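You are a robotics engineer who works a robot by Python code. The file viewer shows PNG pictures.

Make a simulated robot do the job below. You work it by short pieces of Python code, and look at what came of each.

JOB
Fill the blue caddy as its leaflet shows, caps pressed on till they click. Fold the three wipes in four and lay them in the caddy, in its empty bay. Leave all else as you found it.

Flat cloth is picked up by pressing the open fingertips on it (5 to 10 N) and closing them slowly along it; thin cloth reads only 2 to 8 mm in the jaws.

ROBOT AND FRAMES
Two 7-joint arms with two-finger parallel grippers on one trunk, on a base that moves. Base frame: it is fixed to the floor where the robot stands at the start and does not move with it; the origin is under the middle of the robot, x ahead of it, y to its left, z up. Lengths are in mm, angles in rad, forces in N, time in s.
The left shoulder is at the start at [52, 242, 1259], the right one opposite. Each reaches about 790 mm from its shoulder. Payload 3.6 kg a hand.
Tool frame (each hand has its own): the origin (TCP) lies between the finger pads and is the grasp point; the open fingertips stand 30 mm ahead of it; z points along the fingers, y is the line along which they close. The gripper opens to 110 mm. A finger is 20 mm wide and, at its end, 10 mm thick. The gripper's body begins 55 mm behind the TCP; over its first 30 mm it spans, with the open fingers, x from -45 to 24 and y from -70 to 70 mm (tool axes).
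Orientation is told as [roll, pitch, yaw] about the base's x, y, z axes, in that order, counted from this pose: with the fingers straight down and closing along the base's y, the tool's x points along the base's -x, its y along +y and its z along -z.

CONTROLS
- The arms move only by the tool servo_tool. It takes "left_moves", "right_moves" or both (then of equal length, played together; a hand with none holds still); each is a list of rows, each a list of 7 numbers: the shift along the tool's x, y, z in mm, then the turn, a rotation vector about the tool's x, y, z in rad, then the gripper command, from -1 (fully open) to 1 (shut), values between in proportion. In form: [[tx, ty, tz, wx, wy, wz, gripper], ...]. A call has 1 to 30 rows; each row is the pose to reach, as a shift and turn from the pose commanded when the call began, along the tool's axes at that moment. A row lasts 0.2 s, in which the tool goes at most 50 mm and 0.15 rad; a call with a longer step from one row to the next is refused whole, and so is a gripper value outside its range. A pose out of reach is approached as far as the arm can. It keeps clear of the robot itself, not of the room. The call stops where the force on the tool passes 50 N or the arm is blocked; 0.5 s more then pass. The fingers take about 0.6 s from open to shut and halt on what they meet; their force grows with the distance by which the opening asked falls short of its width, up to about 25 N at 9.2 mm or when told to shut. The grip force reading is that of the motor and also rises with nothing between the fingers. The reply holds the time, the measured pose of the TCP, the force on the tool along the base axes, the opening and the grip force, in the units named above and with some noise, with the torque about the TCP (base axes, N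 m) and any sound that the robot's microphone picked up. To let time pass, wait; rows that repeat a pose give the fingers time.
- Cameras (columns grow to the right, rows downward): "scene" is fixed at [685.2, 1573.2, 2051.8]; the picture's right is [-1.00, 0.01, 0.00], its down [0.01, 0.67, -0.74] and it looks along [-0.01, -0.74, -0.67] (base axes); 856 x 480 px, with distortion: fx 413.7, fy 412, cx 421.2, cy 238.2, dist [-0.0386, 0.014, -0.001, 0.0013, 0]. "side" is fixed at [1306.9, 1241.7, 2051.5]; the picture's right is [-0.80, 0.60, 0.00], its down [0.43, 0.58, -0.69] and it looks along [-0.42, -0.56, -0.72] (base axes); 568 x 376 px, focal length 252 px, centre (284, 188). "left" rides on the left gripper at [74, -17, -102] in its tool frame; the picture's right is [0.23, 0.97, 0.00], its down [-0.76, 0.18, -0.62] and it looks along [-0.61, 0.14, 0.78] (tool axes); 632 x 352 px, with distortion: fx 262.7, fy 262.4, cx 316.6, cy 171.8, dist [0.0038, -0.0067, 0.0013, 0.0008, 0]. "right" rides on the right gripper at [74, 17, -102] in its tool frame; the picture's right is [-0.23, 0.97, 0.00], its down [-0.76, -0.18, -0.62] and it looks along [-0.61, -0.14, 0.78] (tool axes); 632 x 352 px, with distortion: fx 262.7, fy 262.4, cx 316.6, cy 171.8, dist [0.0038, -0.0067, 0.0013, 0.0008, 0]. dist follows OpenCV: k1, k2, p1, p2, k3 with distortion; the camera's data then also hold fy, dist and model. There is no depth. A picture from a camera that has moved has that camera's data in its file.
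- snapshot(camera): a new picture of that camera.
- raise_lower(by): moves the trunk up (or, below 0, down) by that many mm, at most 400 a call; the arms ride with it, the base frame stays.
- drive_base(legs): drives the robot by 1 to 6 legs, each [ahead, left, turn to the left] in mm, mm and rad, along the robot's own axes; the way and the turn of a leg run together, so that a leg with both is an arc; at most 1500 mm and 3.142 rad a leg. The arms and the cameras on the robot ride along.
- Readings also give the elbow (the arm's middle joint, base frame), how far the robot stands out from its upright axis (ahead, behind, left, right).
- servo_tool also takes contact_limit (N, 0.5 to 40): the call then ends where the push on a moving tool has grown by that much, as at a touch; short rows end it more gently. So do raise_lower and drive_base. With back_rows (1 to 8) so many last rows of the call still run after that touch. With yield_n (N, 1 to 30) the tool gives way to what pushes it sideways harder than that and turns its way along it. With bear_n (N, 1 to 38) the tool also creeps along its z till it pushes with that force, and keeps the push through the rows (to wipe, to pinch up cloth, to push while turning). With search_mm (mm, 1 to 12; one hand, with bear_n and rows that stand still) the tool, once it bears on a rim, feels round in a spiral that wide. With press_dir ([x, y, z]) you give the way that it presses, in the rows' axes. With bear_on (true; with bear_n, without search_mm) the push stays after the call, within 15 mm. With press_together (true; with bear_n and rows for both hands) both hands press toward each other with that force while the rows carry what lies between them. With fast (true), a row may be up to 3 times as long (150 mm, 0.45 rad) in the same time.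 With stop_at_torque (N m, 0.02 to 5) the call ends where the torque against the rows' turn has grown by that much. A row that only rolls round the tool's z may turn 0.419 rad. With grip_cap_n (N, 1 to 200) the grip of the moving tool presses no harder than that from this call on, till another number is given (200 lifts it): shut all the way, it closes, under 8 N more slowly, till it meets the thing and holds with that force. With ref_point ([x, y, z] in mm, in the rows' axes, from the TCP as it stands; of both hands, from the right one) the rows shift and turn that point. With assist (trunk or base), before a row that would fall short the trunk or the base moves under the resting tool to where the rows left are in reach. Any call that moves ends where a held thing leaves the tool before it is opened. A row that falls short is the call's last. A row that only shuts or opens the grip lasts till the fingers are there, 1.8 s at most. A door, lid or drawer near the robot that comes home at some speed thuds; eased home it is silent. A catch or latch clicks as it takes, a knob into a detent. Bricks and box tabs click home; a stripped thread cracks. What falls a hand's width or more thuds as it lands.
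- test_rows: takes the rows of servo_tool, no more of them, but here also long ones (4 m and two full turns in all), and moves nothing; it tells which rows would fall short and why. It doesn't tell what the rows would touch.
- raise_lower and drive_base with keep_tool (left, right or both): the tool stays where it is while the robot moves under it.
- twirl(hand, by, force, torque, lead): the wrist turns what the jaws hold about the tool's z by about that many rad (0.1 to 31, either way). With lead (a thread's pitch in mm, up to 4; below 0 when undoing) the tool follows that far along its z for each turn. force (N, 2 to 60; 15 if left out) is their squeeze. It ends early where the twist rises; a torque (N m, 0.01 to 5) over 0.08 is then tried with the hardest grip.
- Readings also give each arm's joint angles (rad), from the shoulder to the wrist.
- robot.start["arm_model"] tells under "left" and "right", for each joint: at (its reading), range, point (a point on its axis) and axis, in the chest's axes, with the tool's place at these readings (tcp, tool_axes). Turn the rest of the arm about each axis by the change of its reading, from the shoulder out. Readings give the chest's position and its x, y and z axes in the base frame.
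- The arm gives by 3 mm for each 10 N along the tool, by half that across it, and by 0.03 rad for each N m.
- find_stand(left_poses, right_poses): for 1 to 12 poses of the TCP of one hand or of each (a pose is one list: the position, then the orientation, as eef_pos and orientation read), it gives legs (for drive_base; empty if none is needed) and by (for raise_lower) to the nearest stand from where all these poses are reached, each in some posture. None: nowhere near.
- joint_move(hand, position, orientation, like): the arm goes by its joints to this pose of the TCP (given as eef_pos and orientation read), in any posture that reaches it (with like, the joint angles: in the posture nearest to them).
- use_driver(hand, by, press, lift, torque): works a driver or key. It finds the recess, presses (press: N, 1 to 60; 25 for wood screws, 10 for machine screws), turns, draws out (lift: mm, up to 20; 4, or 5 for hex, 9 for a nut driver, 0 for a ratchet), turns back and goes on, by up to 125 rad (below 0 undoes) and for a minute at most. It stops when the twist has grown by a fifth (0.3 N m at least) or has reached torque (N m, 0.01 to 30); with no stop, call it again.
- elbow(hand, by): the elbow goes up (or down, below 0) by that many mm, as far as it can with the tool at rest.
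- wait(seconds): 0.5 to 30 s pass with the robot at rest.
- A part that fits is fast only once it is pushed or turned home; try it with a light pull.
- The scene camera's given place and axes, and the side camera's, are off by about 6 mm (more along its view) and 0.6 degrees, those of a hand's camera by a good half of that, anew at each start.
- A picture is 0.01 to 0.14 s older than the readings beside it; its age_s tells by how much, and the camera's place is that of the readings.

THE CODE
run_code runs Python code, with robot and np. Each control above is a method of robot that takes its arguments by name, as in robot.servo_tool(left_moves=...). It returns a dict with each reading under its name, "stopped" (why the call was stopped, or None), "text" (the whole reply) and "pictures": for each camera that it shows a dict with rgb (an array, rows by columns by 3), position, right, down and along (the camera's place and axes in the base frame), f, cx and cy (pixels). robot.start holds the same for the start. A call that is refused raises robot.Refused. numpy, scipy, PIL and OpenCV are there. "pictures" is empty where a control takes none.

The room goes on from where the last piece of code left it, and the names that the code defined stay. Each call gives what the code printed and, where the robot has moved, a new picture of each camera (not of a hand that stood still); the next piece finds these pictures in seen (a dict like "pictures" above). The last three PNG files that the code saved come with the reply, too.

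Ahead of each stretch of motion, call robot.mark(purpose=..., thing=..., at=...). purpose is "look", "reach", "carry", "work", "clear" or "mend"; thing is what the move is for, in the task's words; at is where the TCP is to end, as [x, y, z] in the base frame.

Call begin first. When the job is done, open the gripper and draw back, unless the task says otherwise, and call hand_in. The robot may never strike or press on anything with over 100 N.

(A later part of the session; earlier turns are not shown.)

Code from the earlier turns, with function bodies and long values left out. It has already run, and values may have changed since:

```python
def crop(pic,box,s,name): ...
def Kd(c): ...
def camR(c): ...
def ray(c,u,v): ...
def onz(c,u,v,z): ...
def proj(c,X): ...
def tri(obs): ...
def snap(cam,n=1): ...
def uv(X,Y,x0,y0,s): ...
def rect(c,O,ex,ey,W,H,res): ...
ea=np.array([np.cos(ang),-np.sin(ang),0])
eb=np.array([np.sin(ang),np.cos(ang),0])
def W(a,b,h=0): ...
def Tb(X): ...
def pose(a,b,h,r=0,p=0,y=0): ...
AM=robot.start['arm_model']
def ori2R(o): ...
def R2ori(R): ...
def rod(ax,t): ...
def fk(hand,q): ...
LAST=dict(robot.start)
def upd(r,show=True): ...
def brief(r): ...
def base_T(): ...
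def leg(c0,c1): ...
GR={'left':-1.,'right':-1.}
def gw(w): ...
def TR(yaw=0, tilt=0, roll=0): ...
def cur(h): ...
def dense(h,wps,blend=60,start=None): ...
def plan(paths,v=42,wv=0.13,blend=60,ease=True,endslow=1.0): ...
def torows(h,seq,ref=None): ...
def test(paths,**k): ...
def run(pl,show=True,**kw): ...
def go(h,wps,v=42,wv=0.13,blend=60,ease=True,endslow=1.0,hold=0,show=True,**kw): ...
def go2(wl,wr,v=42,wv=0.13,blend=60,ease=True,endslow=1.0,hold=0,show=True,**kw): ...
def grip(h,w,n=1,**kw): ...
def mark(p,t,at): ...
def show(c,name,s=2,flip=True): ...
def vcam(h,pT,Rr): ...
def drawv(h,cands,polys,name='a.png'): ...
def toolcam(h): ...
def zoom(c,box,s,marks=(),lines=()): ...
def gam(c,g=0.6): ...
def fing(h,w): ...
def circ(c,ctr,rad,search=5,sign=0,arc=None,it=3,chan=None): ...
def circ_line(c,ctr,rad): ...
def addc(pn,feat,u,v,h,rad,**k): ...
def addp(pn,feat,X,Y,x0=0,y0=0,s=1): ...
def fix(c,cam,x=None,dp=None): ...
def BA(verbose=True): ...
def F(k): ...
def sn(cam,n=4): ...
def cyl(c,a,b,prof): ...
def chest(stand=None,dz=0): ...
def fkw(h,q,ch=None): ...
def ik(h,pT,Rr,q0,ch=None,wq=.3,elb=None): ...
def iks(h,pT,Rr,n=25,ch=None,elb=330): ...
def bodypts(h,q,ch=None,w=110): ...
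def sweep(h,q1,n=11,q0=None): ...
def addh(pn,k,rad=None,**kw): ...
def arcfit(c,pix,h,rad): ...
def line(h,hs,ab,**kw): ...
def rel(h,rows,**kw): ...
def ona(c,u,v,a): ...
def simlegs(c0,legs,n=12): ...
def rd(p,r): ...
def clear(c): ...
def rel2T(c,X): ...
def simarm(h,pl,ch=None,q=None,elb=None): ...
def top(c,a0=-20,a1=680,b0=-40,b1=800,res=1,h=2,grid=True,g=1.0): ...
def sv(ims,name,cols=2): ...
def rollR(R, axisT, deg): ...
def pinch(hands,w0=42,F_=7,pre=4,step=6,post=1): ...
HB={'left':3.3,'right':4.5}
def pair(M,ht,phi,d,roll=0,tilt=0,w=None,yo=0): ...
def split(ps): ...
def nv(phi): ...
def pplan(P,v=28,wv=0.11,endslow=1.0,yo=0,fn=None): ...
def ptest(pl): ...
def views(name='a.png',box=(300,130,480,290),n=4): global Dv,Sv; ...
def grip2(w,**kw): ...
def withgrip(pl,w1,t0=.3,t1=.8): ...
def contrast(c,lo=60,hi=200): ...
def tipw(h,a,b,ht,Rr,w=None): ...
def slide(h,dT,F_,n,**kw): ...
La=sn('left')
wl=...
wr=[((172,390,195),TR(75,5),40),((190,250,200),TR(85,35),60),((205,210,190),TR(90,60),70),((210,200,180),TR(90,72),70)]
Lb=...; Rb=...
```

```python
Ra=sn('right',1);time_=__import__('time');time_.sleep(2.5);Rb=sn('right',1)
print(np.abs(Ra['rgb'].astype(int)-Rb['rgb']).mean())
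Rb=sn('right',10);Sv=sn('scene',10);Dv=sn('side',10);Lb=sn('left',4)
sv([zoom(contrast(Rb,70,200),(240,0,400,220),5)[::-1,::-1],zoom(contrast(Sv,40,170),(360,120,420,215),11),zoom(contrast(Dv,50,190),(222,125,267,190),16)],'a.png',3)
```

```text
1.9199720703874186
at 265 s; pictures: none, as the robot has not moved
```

View /workdir/runs/start0/a.png

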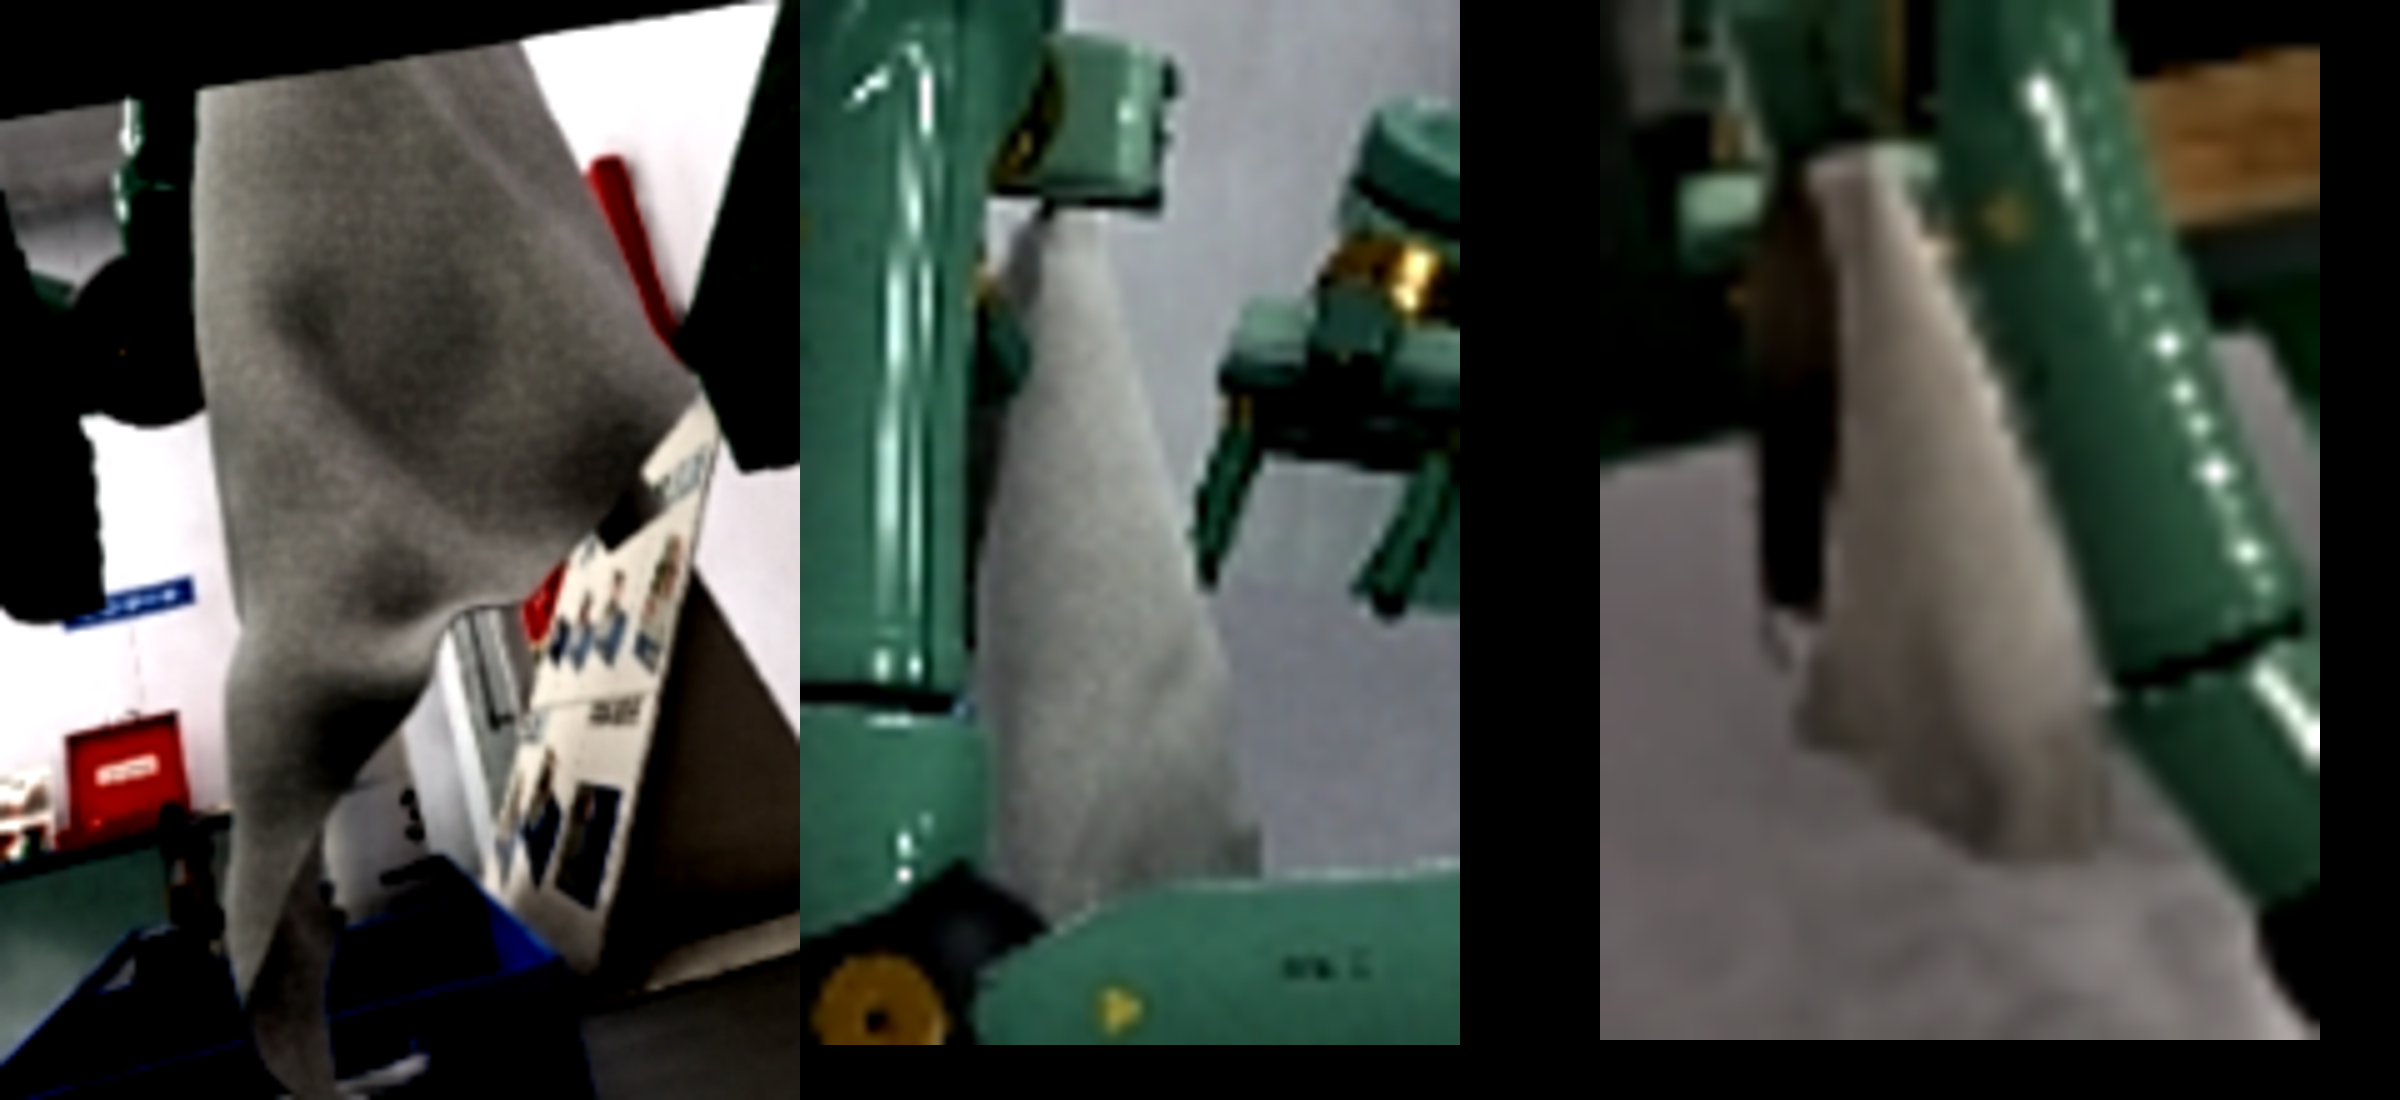

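```python
for nm,a,b in[('near flap',(260,143),(233.2,166.2)),('far flap',(277.5,109.5),(233.7,169.5)),('far flap2',(268,121),(233.7,169.5))]:
    X,e=tri([(Rb,*a),(Dv,*b)]);print(nm,Tb(X).round(),np.round(e,1),np.linalg.norm(Tb(X)-[225,400,443]).round())
sv([zoom(gam(Rb),(250,80,330,180),9)[::-1,::-1],zoom(gam(Dv),(225,145,260,185),22)],'a.png')
show(gam(Lb),'b.png')
```

```text
near flap [292. 387. 202.] [7.4 7.4] 251.0
far flap [278. 394. 173.] [8.8 8.8] 275.0
far flap2 [287. 402. 183.] [0.4 0.4] 267.0
at 265 s; pictures: a.png, b.png
```

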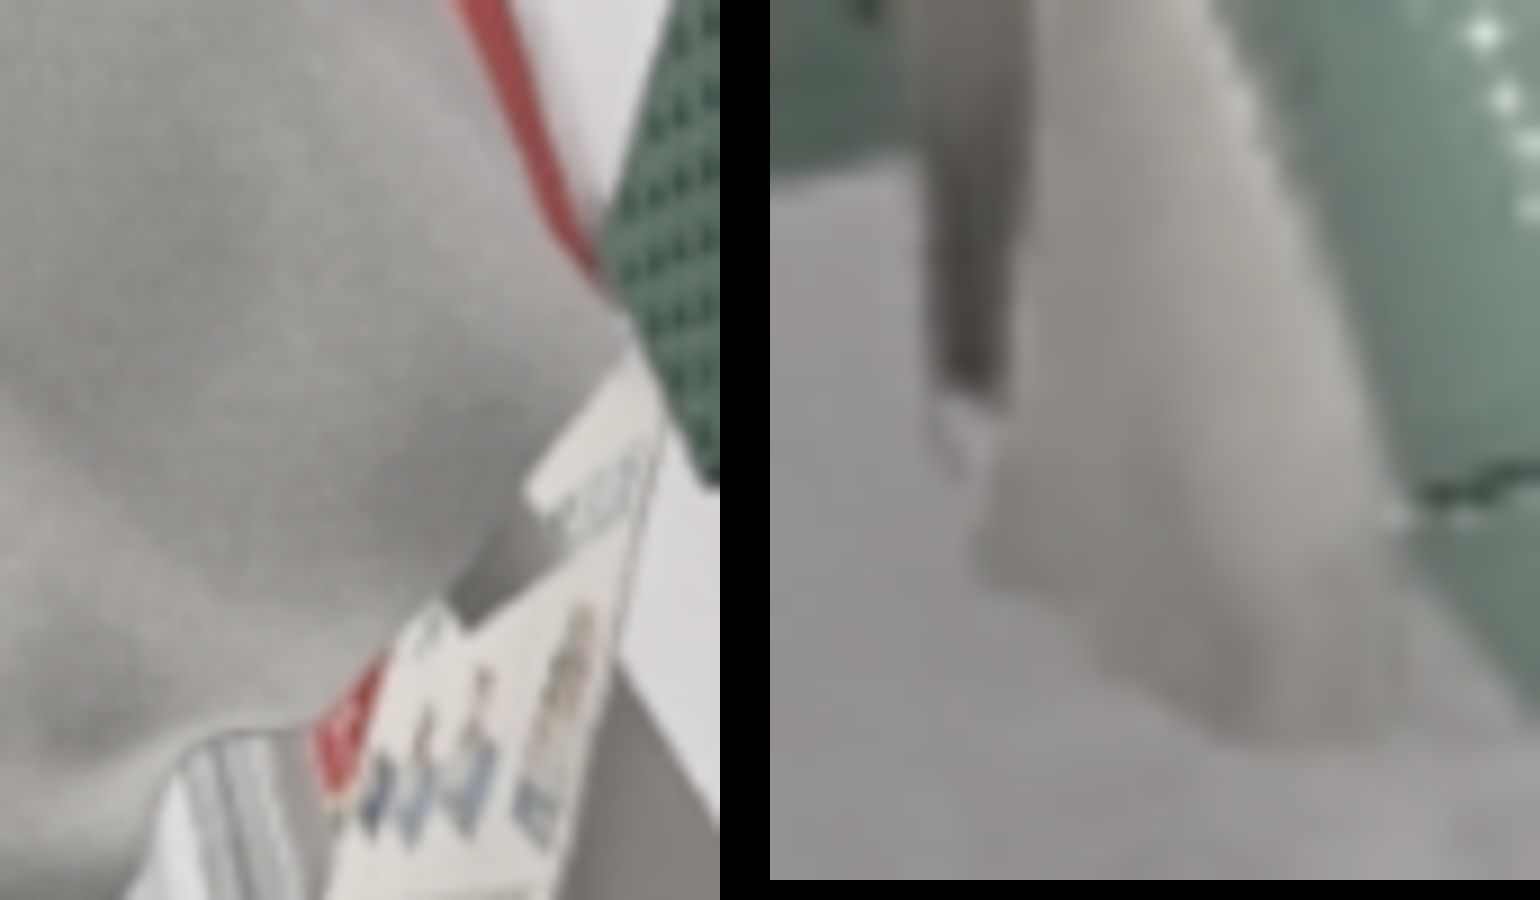

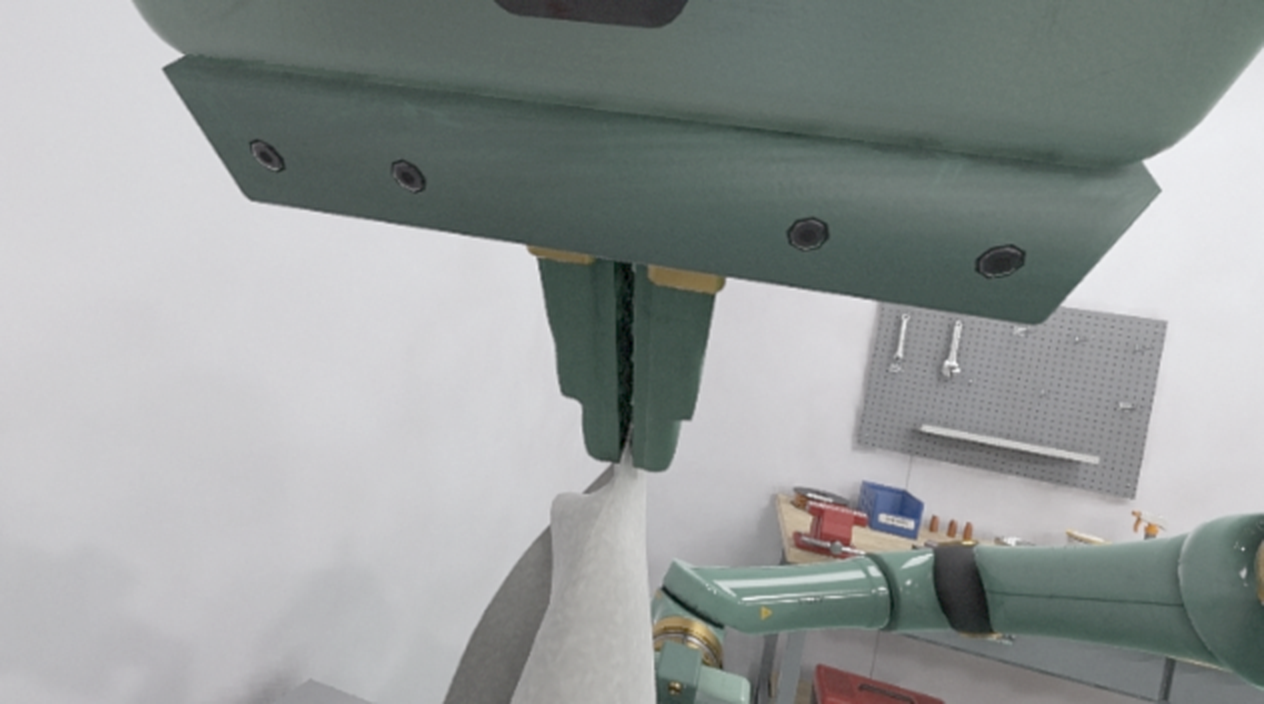

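```python
wl=[tipw('left',170,390,440,TR(-140,58))]
wr=[((246,238,250),TR(125,60),60)]
if 'every' in test({'left':wl,'right':wr})['text']:
    mark('mend','the white wipe',wr[-1][0])
    go2(wl,wr,v=25,wv=.08,endslow=2)
    time_.sleep(2)
    Rb=sn('right',6);Sv=sn('scene',6);Dv=sn('side',6)
    sv([zoom(gam(Rb,.8),(220,0,420,220),4)[::-1,::-1],zoom(gam(Sv),(365,120,435,215),9),zoom(gam(Dv),(222,125,267,190),11)],'a.png',2)
```

```text
9 rows: left hand would fall short: row 8, 9 (row 8: joint 5 at its end (1 is at the shoulder); short by 5.0 mm and 0.122 rad; another posture of the arm reaches the last pose; with assist the robot looks for a place from which the rows are in reach)
right hand would fall short: row 6, 7, 8, 9 (row 6: joint 5 at its end (1 is at the shoulder); short by 4.0 mm and 0.035 rad; another posture of the arm reaches the last pose; with assist the robot looks for a place from which the rows are in reach)
at 265 s; pictures: scene, side
```

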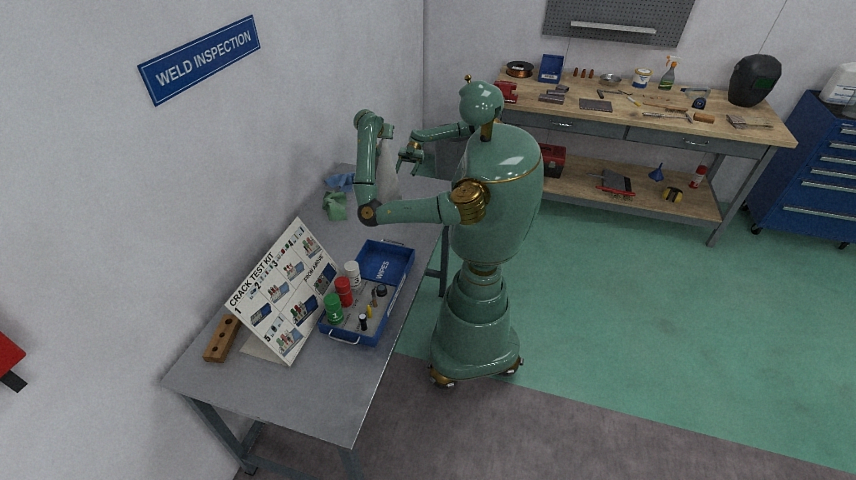

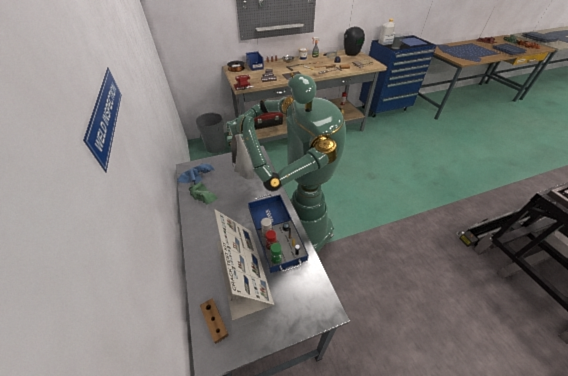

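```python
S=sn('scene',4); D=sn('side',4); L=sn('left',3); R_=sn('right',3)
from PIL import Image
Image.fromarray(S['rgb']).resize((1712,960),Image.LANCZOS).save('a.png')
Image.fromarray(np.vstack([L['rgb'],R_['rgb']])).resize((1264,1408),Image.LANCZOS).save('b.png')
Image.fromarray(D['rgb']).resize((1704,1128),Image.LANCZOS).save('c.png')
```

```text
at 265 s; pictures: a.png, b.png, c.png
```

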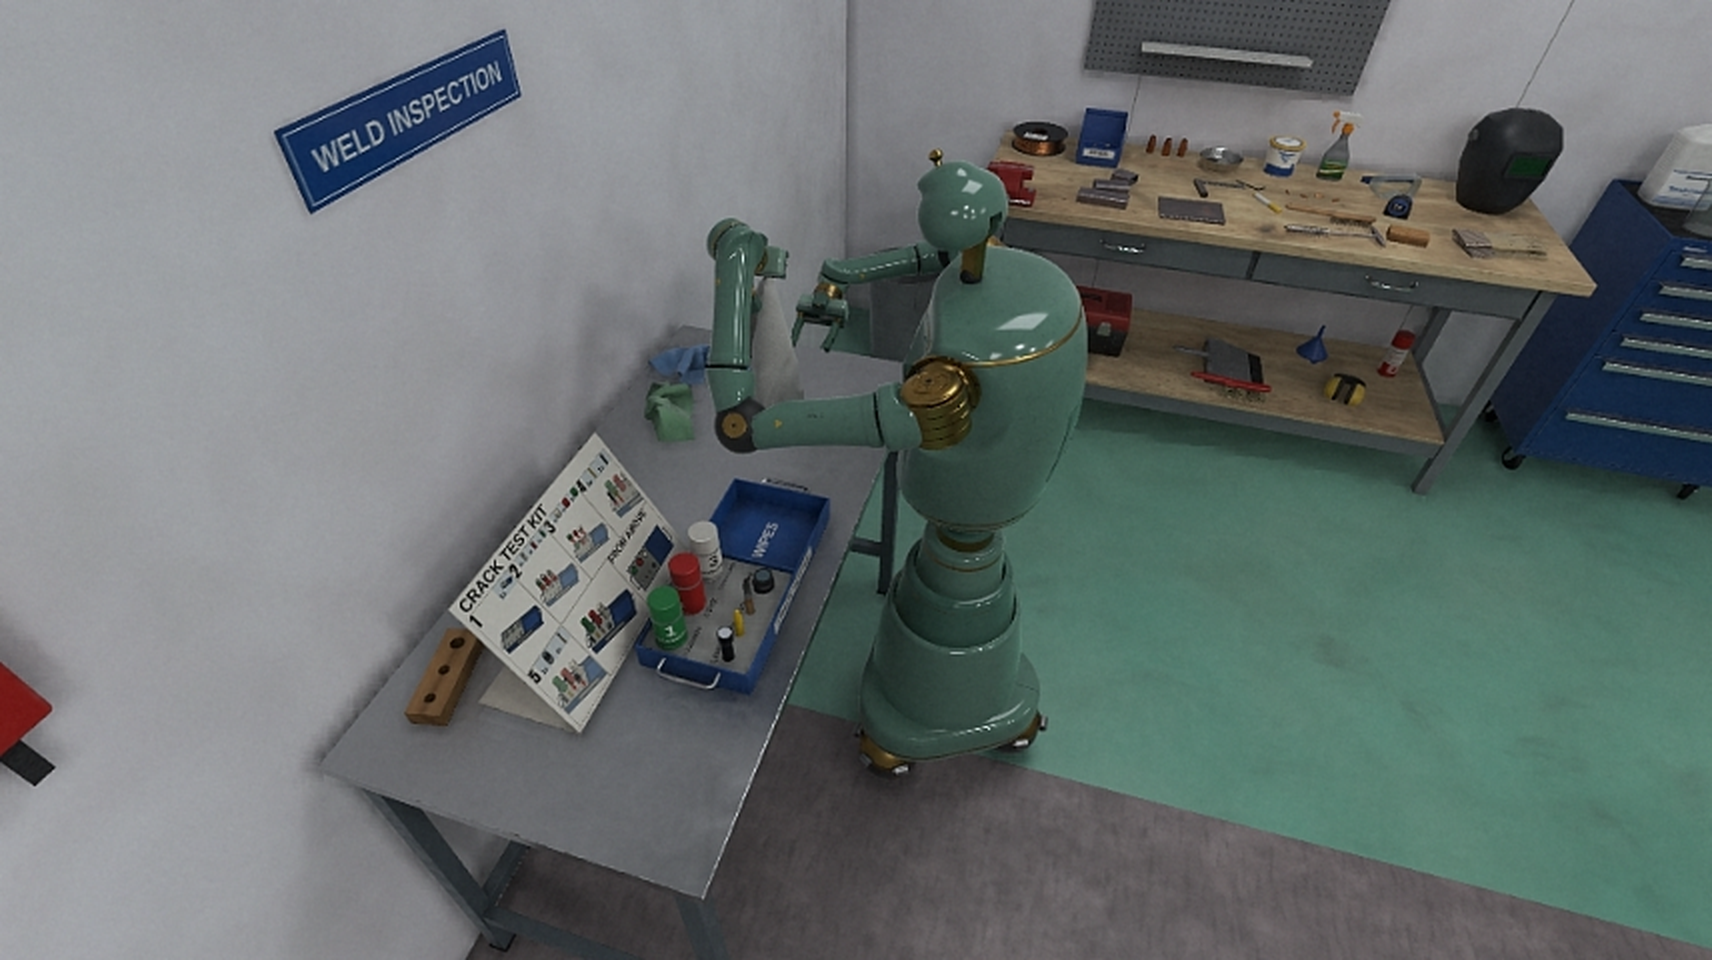

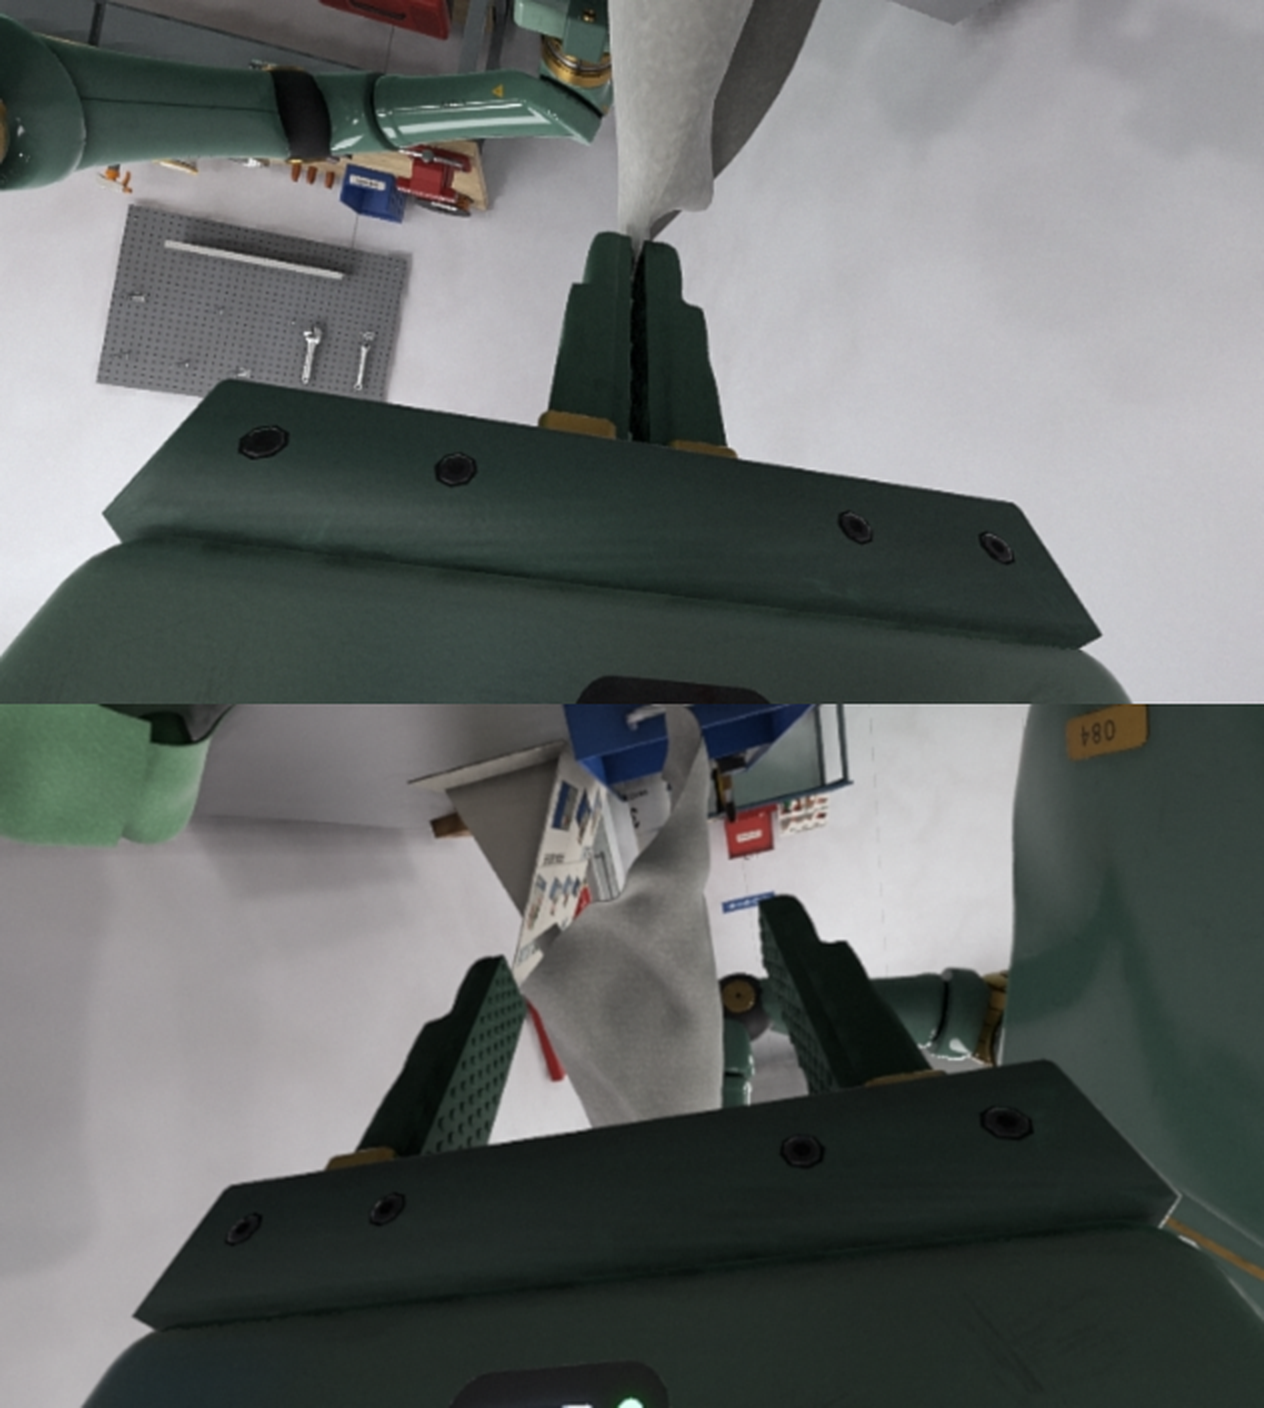

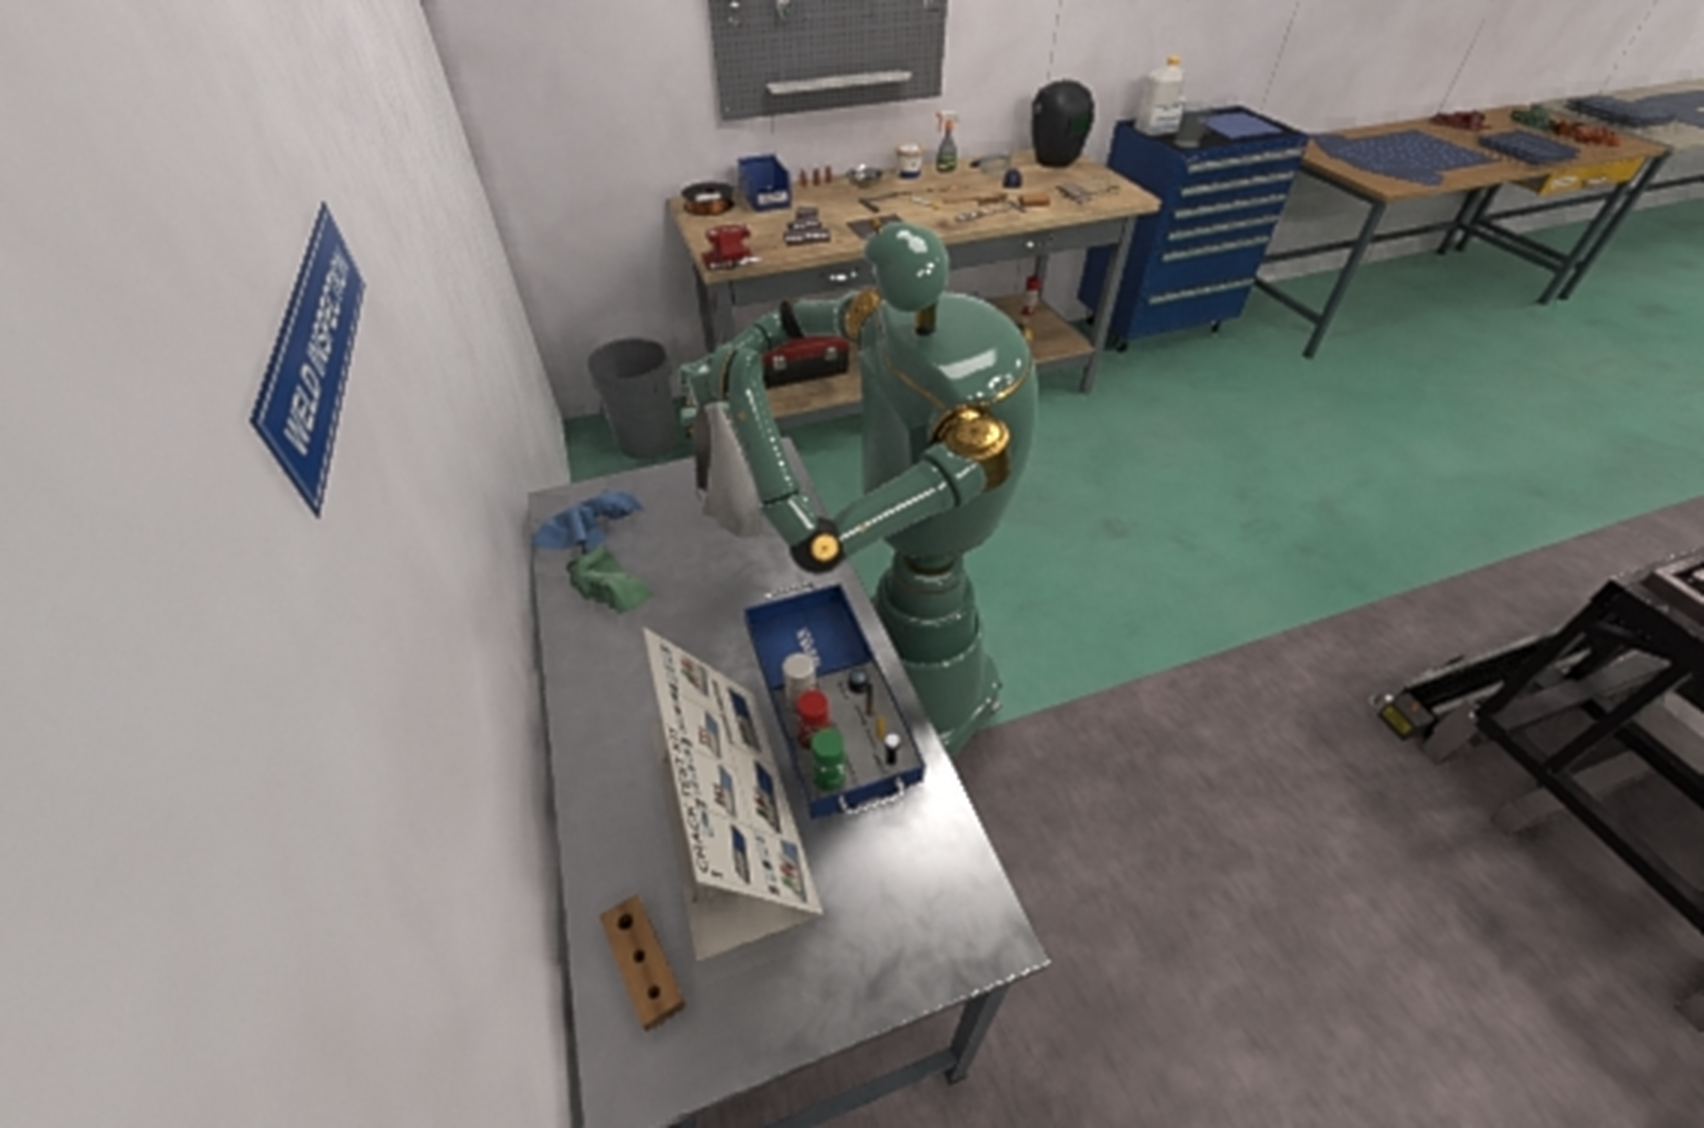

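```python
print(HB, GR)
print(np.array(AM['left']['range']).round(2).tolist()); print(np.array(AM['right']['range']).round(2).tolist())
show(gam(R_,.8),'b.png',3)
sv([zoom(gam(S,.8),(330,100,440,240),7),zoom(gam(D,.8),(205,100,290,200),10)],'a.png')
```

```text
{'left': 3.3, 'right': 4.5} {'left': 1.0, 'right': -0.2727272727272727}
[[-1.15, 2.97], [-0.4, 2.57], [-2.57, 2.57], [0.03, 2.51], [-2.86, 2.86], [-2.86, 2.86], [-3.0, 3.0]]
[[-1.15, 2.97], [-0.4, 2.57], [-2.57, 2.57], [0.03, 2.51], [-2.86, 2.86], [-2.86, 2.86], [-3.0, 3.0]]
at 265 s; pictures: b.png, a.png
```

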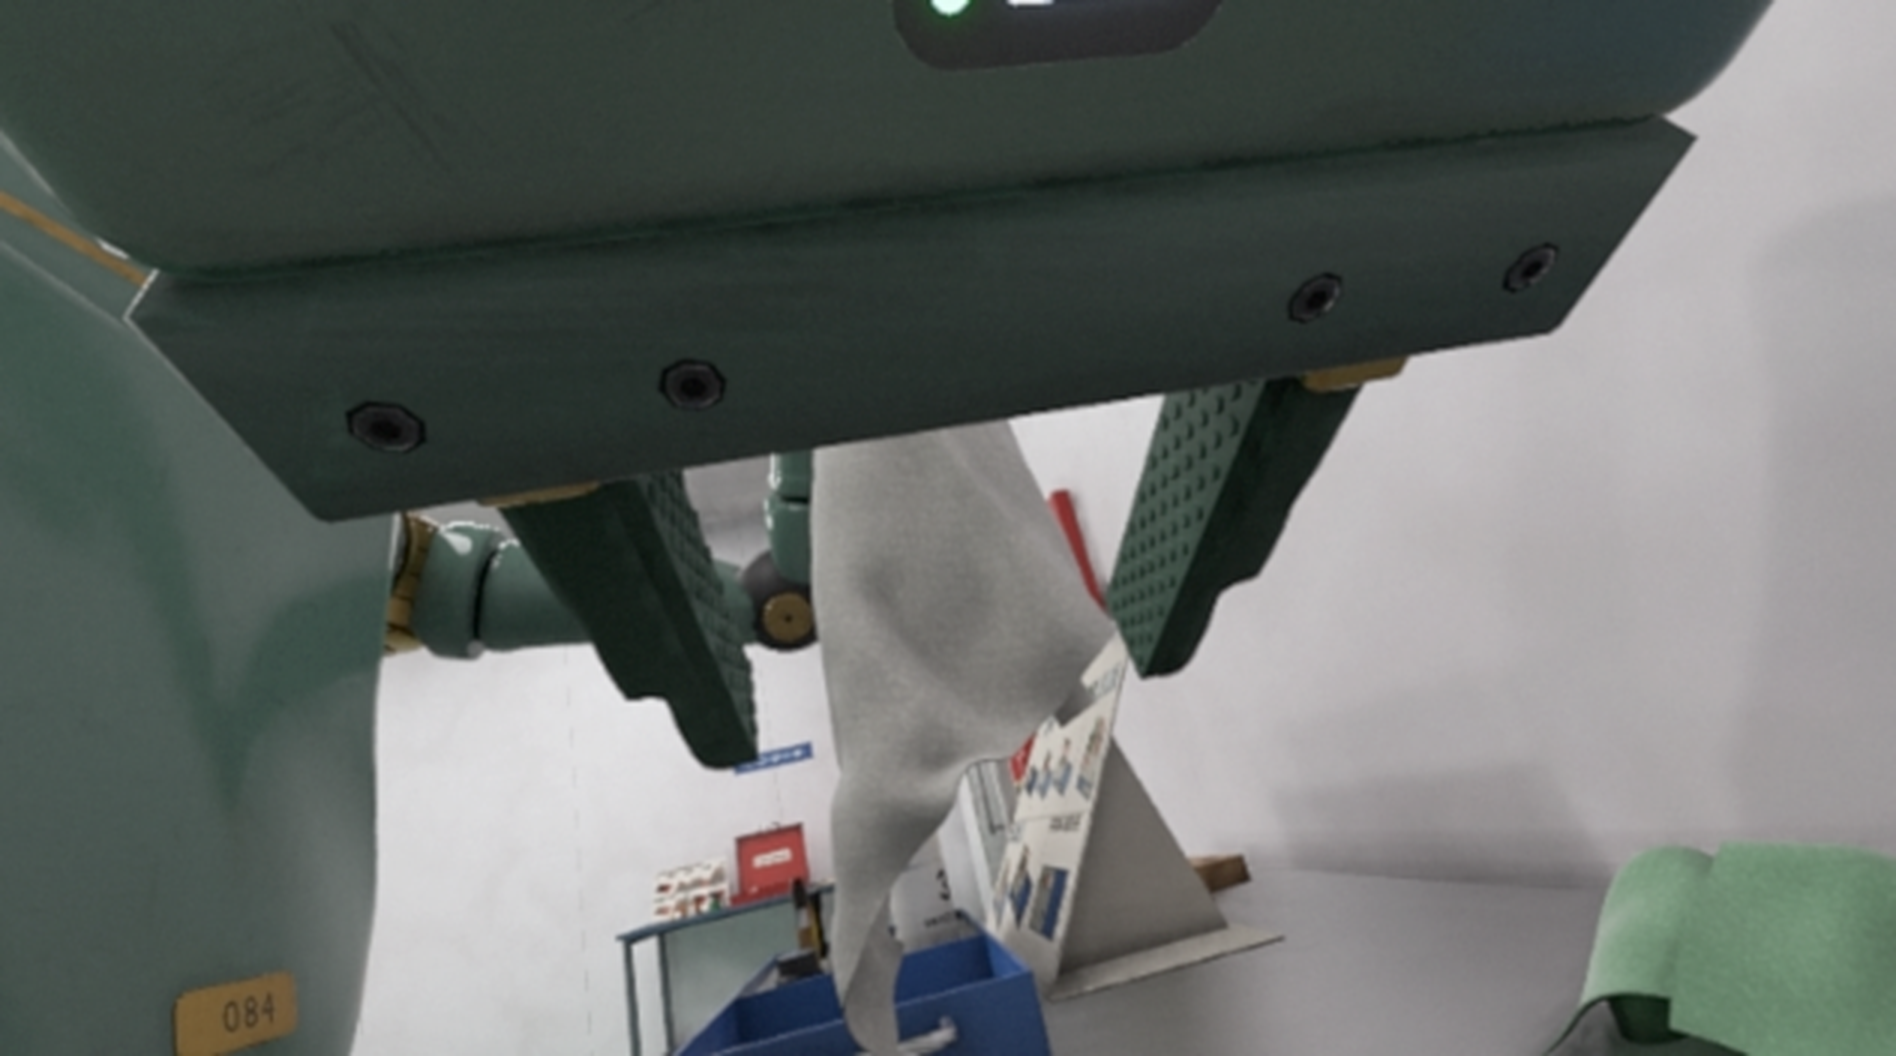

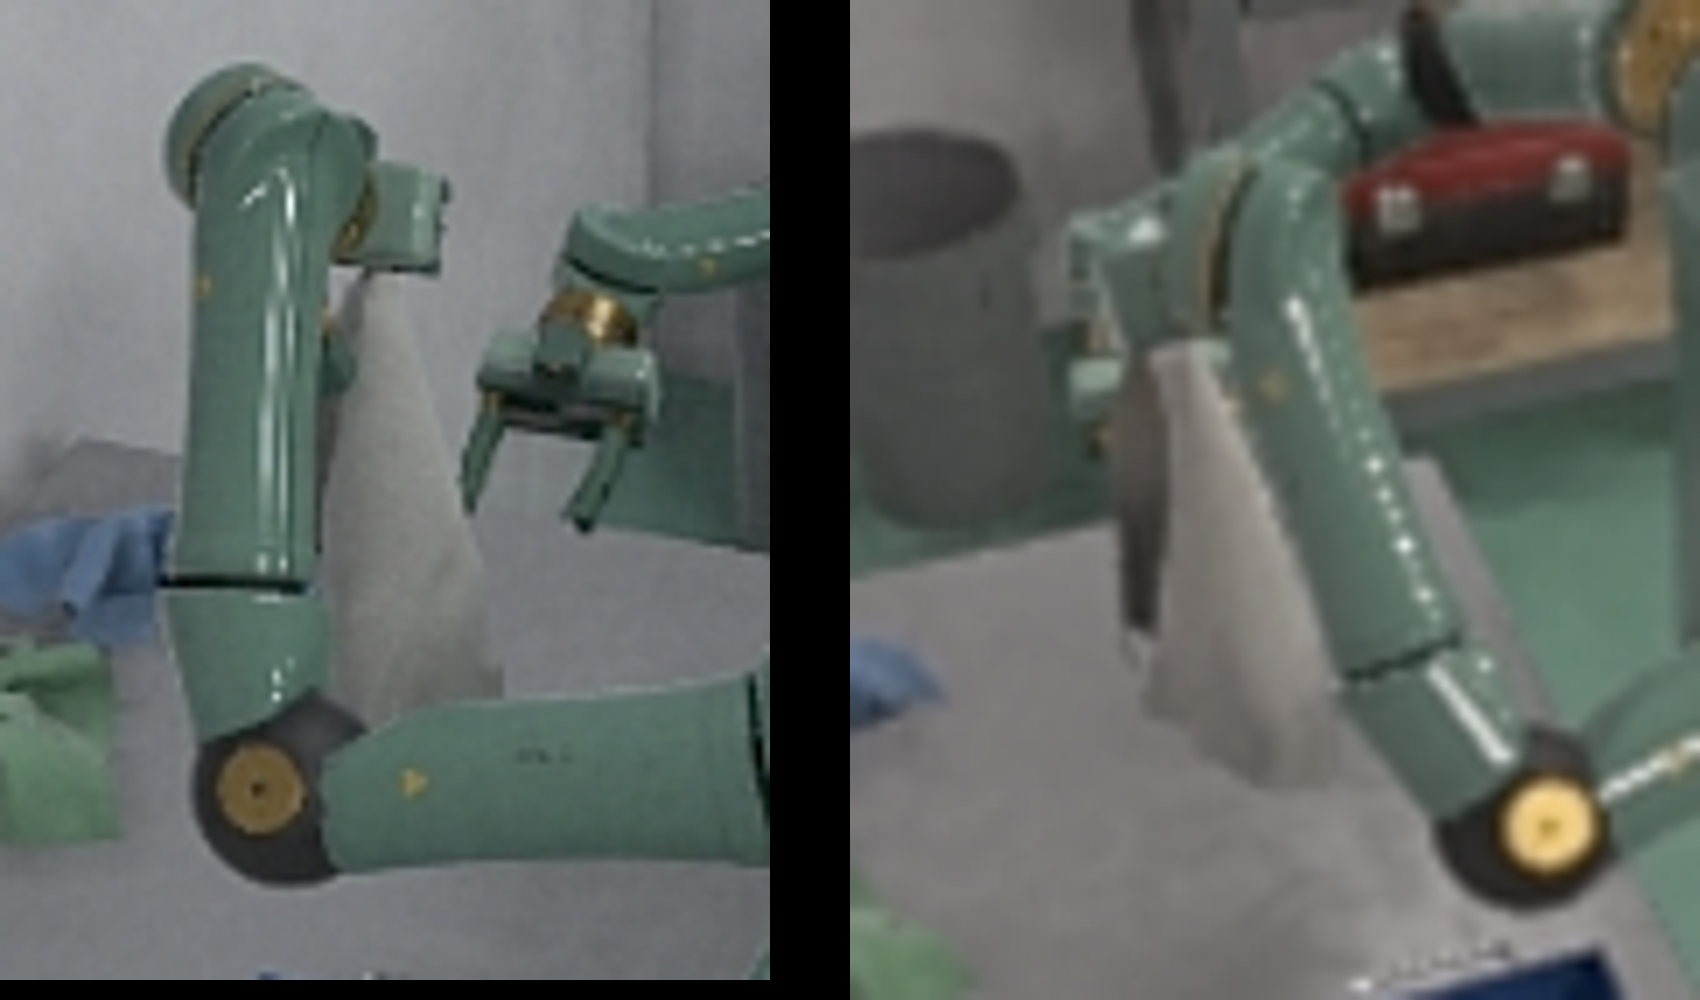

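```python
print(Tb(LAST['left_elbow']).round(),Tb(LAST['right_elbow']).round())
qL=np.array(LAST['left_joint angles']);qR=np.array(LAST['right_joint angles'])
for tip in [(225,400,440),(170,400,440),(170,450,440),(250,450,440)]:
  for yaw,tilt in [(-120,52),(-140,52),(-140,35),(-160,35)]:
    p,Rr,_=tipw('left',*tip,TR(yaw,tilt))
    s=''
    for elb in (250,330,420):
        q,e=ik('left',p,Rr,qL,elb=elb,wq=.1);s+=f" | e{e:.0f} el{Tb(fkw('left',q)[2][3])[2]:.0f} {q[4:].round(2)}"
    print(tip,yaw,tilt,s)
for tip in [(246,300,205),(200,300,205),(246,350,205)]:
  for yaw,tilt in [(135,60),(135,40),(115,60),(115,40),(150,40)]:
    p,Rr,_=tipw('right',*tip,TR(yaw,tilt))
    s=''
    for elb in (200,270,350):
        q,e=ik('right',p,Rr,qR,elb=elb,wq=.1);s+=f" | e{e:.0f} el{Tb(fkw('right',q)[2][3])[2]:.0f} {q[4:].round(2)}"
    print(tip,yaw,tilt,s)
```

```text
[145. 746. 352.] [-60. -69. 294.]
(225, 400, 440) -120 52  | e0 el359 [ 2.84 -2.8   0.53] | e0 el360 [ 2.84 -2.8   0.53] | e0 el420 [ 2.79 -2.02 -0.17]
(225, 400, 440) -140 52  | e47 el394 [ 2.84 -2.48 -0.08] | e47 el394 [ 2.84 -2.48 -0.09] | e47 el395 [ 2.84 -2.48 -0.09]
(225, 400, 440) -140 35  | e38 el446 [ 2.84 -2.47 -0.14] | e38 el446 [ 2.84 -2.47 -0.15] | e38 el446 [ 2.84 -2.47 -0.15]
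(225, 400, 440) -160 35  | e85 el448 [ 2.84 -2.53 -0.45] | e85 el448 [ 2.84 -2.53 -0.45] | e85 el448 [ 2.84 -2.53 -0.45]
(170, 400, 440) -120 52  | e0 el332 [ 2.84 -2.71  0.66] | e0 el332 [ 2.84 -2.71  0.66] | e0 el420 [ 2.76 -1.8  -0.13]
(170, 400, 440) -140 52  | e38 el376 [ 2.84 -2.29 -0.03] | e38 el376 [ 2.84 -2.29 -0.03] | e38 el377 [ 2.84 -2.28 -0.04]
(170, 400, 440) -140 35  | e33 el439 [ 2.84 -2.29 -0.07] | e33 el439 [ 2.84 -2.29 -0.08] | e33 el440 [ 2.84 -2.28 -0.08]
(170, 400, 440) -160 35  | e80 el438 [ 2.84 -2.31 -0.38] | e80 el439 [ 2.84 -2.31 -0.38] | e80 el439 [ 2.84 -2.31 -0.38]
(170, 450, 440) -120 52  | e1 el346 [ 2.84 -2.4   0.37] | e0 el347 [ 2.84 -2.39  0.37] | e0 el411 [ 2.84 -1.89 -0.11]
(170, 450, 440) -140 52  | e58 el367 [ 2.84 -2.19 -0.09] | e58 el367 [ 2.84 -2.19 -0.09] | e58 el368 [ 2.84 -2.19 -0.09]
(170, 450, 440) -140 35  | e50 el436 [ 2.84 -2.19 -0.15] | e50 el437 [ 2.84 -2.19 -0.15] | e50 el437 [ 2.84 -2.19 -0.16]
(170, 450, 440) -160 35  | e95 el439 [ 2.84 -2.21 -0.46] | e95 el439 [ 2.84 -2.21 -0.46] | e95 el440 [ 2.84 -2.21 -0.46]
(250, 450, 440) -120 52  | e3 el388 [ 2.84 -2.44  0.1 ] | e3 el391 [ 2.84 -2.42  0.08] | e3 el393 [ 2.84 -2.39  0.05]
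(250, 450, 440) -140 52  | e71 el390 [ 2.84 -2.47 -0.16] | e71 el391 [ 2.84 -2.47 -0.16] | e71 el391 [ 2.84 -2.46 -0.16]
(250, 450, 440) -140 35  | e56 el443 [ 2.84 -2.45 -0.24] | e56 el443 [ 2.84 -2.45 -0.24] | e56 el444 [ 2.84 -2.45 -0.25]
(250, 450, 440) -160 35  | e101 el448 [ 2.84 -2.5  -0.56] | e101 el448 [ 2.84 -2.5  -0.56] | e101 el448 [ 2.84 -2.5  -0.56]
(246, 300, 205) 135 60  | e42 el273 [ 2.84 -2.39 -0.67] | e42 el273 [ 2.84 -2.39 -0.67] | e42 el273 [ 2.84 -2.39 -0.68]
(246, 300, 205) 135 40  | e0 el289 [ 2.84 -2.67 -0.38] | e0 el289 [ 2.84 -2.66 -0.38] | e0 el350 [ 2.78 -2.16 -0.83]
(246, 300, 205) 115 60  | e0 el213 [ 2.84 -2.73 -0.09] | e0 el270 [ 2.75 -2.07 -0.67] | e0 el311 [ 2.84 -1.85 -0.89]
(246, 300, 205) 115 40  | e0 el229 [ 2.75 -2.84  0.11] | e0 el270 [ 2.53 -2.28 -0.34] | e0 el350 [ 2.58 -1.78 -0.72]
(246, 300, 205) 150 40  | e16 el346 [ 2.84 -2.39 -0.89] | e16 el347 [ 2.84 -2.38 -0.89] | e16 el348 [ 2.84 -2.37 -0.9 ]
(200, 300, 205) 135 60  | e34 el268 [ 2.84 -2.24 -0.69] | e34 el268 [ 2.84 -2.23 -0.69] | e34 el269 [ 2.84 -2.23 -0.7 ]
(200, 300, 205) 135 40  | e0 el269 [ 2.84 -2.6  -0.29] | e0 el270 [ 2.84 -2.59 -0.3 ] | e0 el350 [ 2.74 -2.02 -0.8 ]
(200, 300, 205) 115 60  | e0 el200 [ 2.76 -2.47 -0.21] | e0 el270 [ 2.73 -1.91 -0.7 ] | e0 el330 [ 2.84 -1.64 -0.98]
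(200, 300, 205) 115 40  | e0 el209 [ 2.82 -2.84  0.24] | e0 el270 [ 2.52 -2.13 -0.34] | e0 el350 [ 2.54 -1.69 -0.67]
(200, 300, 205) 150 40  | e8 el348 [ 2.84 -2.26 -0.86] | e8 el351 [ 2.84 -2.24 -0.88] | e8 el354 [ 2.84 -2.22 -0.9 ]
(246, 350, 205) 135 60  | e23 el271 [ 2.84 -2.44 -0.59] | e23 el271 [ 2.84 -2.43 -0.6 ] | e23 el271 [ 2.84 -2.43 -0.6 ]
(246, 350, 205) 135 40  | e0 el270 [ 2.84 -2.83 -0.16] | e0 el270 [ 2.84 -2.82 -0.16] | e0 el350 [ 2.72 -2.07 -0.81]
(246, 350, 205) 115 60  | e0 el201 [ 2.75 -2.78  0.01] | e0 el270 [ 2.66 -1.92 -0.69] | e0 el333 [ 2.84 -1.63 -0.98]
(246, 350, 205) 115 40  | e0 el221 [ 2.66 -2.84  0.17] | e0 el270 [ 2.44 -2.17 -0.33] | e0 el350 [ 2.52 -1.69 -0.67]
(246, 350, 205) 150 40  | e6 el337 [ 2.84 -2.45 -0.77] | e6 el340 [ 2.84 -2.44 -0.79] | e6 el342 [ 2.84 -2.42 -0.81]
at 265 s; pictures: none, as the robot has not moved
```

```python
for (lt,ly,ltl),(rt,ry,rtl) in [(((185,400,440),-112,48),((262,300,215),127,42)),(((185,400,440),-108,48),((262,300,215),125,38)),(((170,420,440),-108,48),((250,325,215),130,38))]:
    wl=[tipw('left',*lt,TR(ly,ltl))];wr=[tipw('right',*rt,TR(ry,rtl),44)]
    r=test({'left':wl,'right':wr},v=30)
    z=TR(ry,rtl)[:,2];zT=np.array([z@ea,z@eb,0]);zT/=np.linalg.norm(zT)
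    wr2=wr+[tipw('right',*(np.array(rt)+zT*65-[0,0,15]),TR(ry,rtl),44)]
    r=test({'left':wl+wl,'right':wr2},v=30)
```

```text
8 rows: every row is in reach
10 rows: every row is in reach
8 rows: every row is in reach
11 rows: every row is in reach
9 rows: every row is in reach
11 rows: every row is in reach
at 265 s; pictures: scene, side
```

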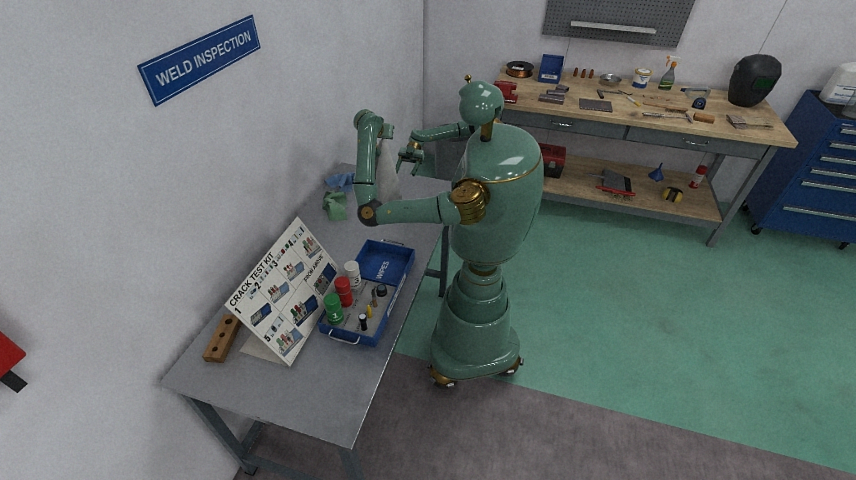

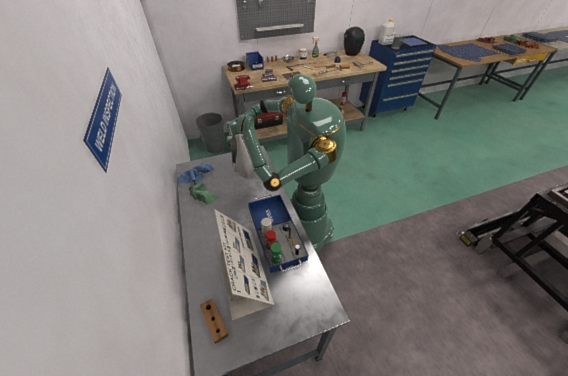

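```python
wl=[tipw('left',180,405,440,TR(-112,50))];wr=[tipw('right',262,296,212,TR(128,44),44)]
r=test({'left':wl,'right':wr},v=30)
if 'every' in r['text']:
    mark('reach','white wipe, second corner',wr[0][0])
    go2(wl,wr,v=26,wv=.09,endslow=1.5)
    time_.sleep(1.0)
    Ra=sn('right',3);views('a.png',(320,90,460,240));show(gam(Ra,.8),'b.png',3)
```

```text
8 rows: every row is in reach
t=267.9 stopped=None
 left: T[188.2 426.6 462.4] o[-0.002 -0.876 -1.951] F[ 0.2  0.5 -0.5] w=2.1 g=20.7 el[150. 734. 370.] q[ 1.46  0.21 -0.66  1.63  2.58 -2.07  0.25]
 right: T[275.5 279.1 237.5] o[ 0.    -0.773  2.23 ] F[-0.1  1.1  0.9] w=44.5 g=0.1 el[100.  42. 344.] q[ 1.37  0.62 -1.18  1.27  2.8  -2.14 -0.8 ]
  | left joints allow a turn about the tool's z of: [3.84, -3.316]
  | right joints allow a turn about the tool's z of: [3.84, -2.618]
at 270 s; pictures: scene, right, left, side, a.png, b.png
```

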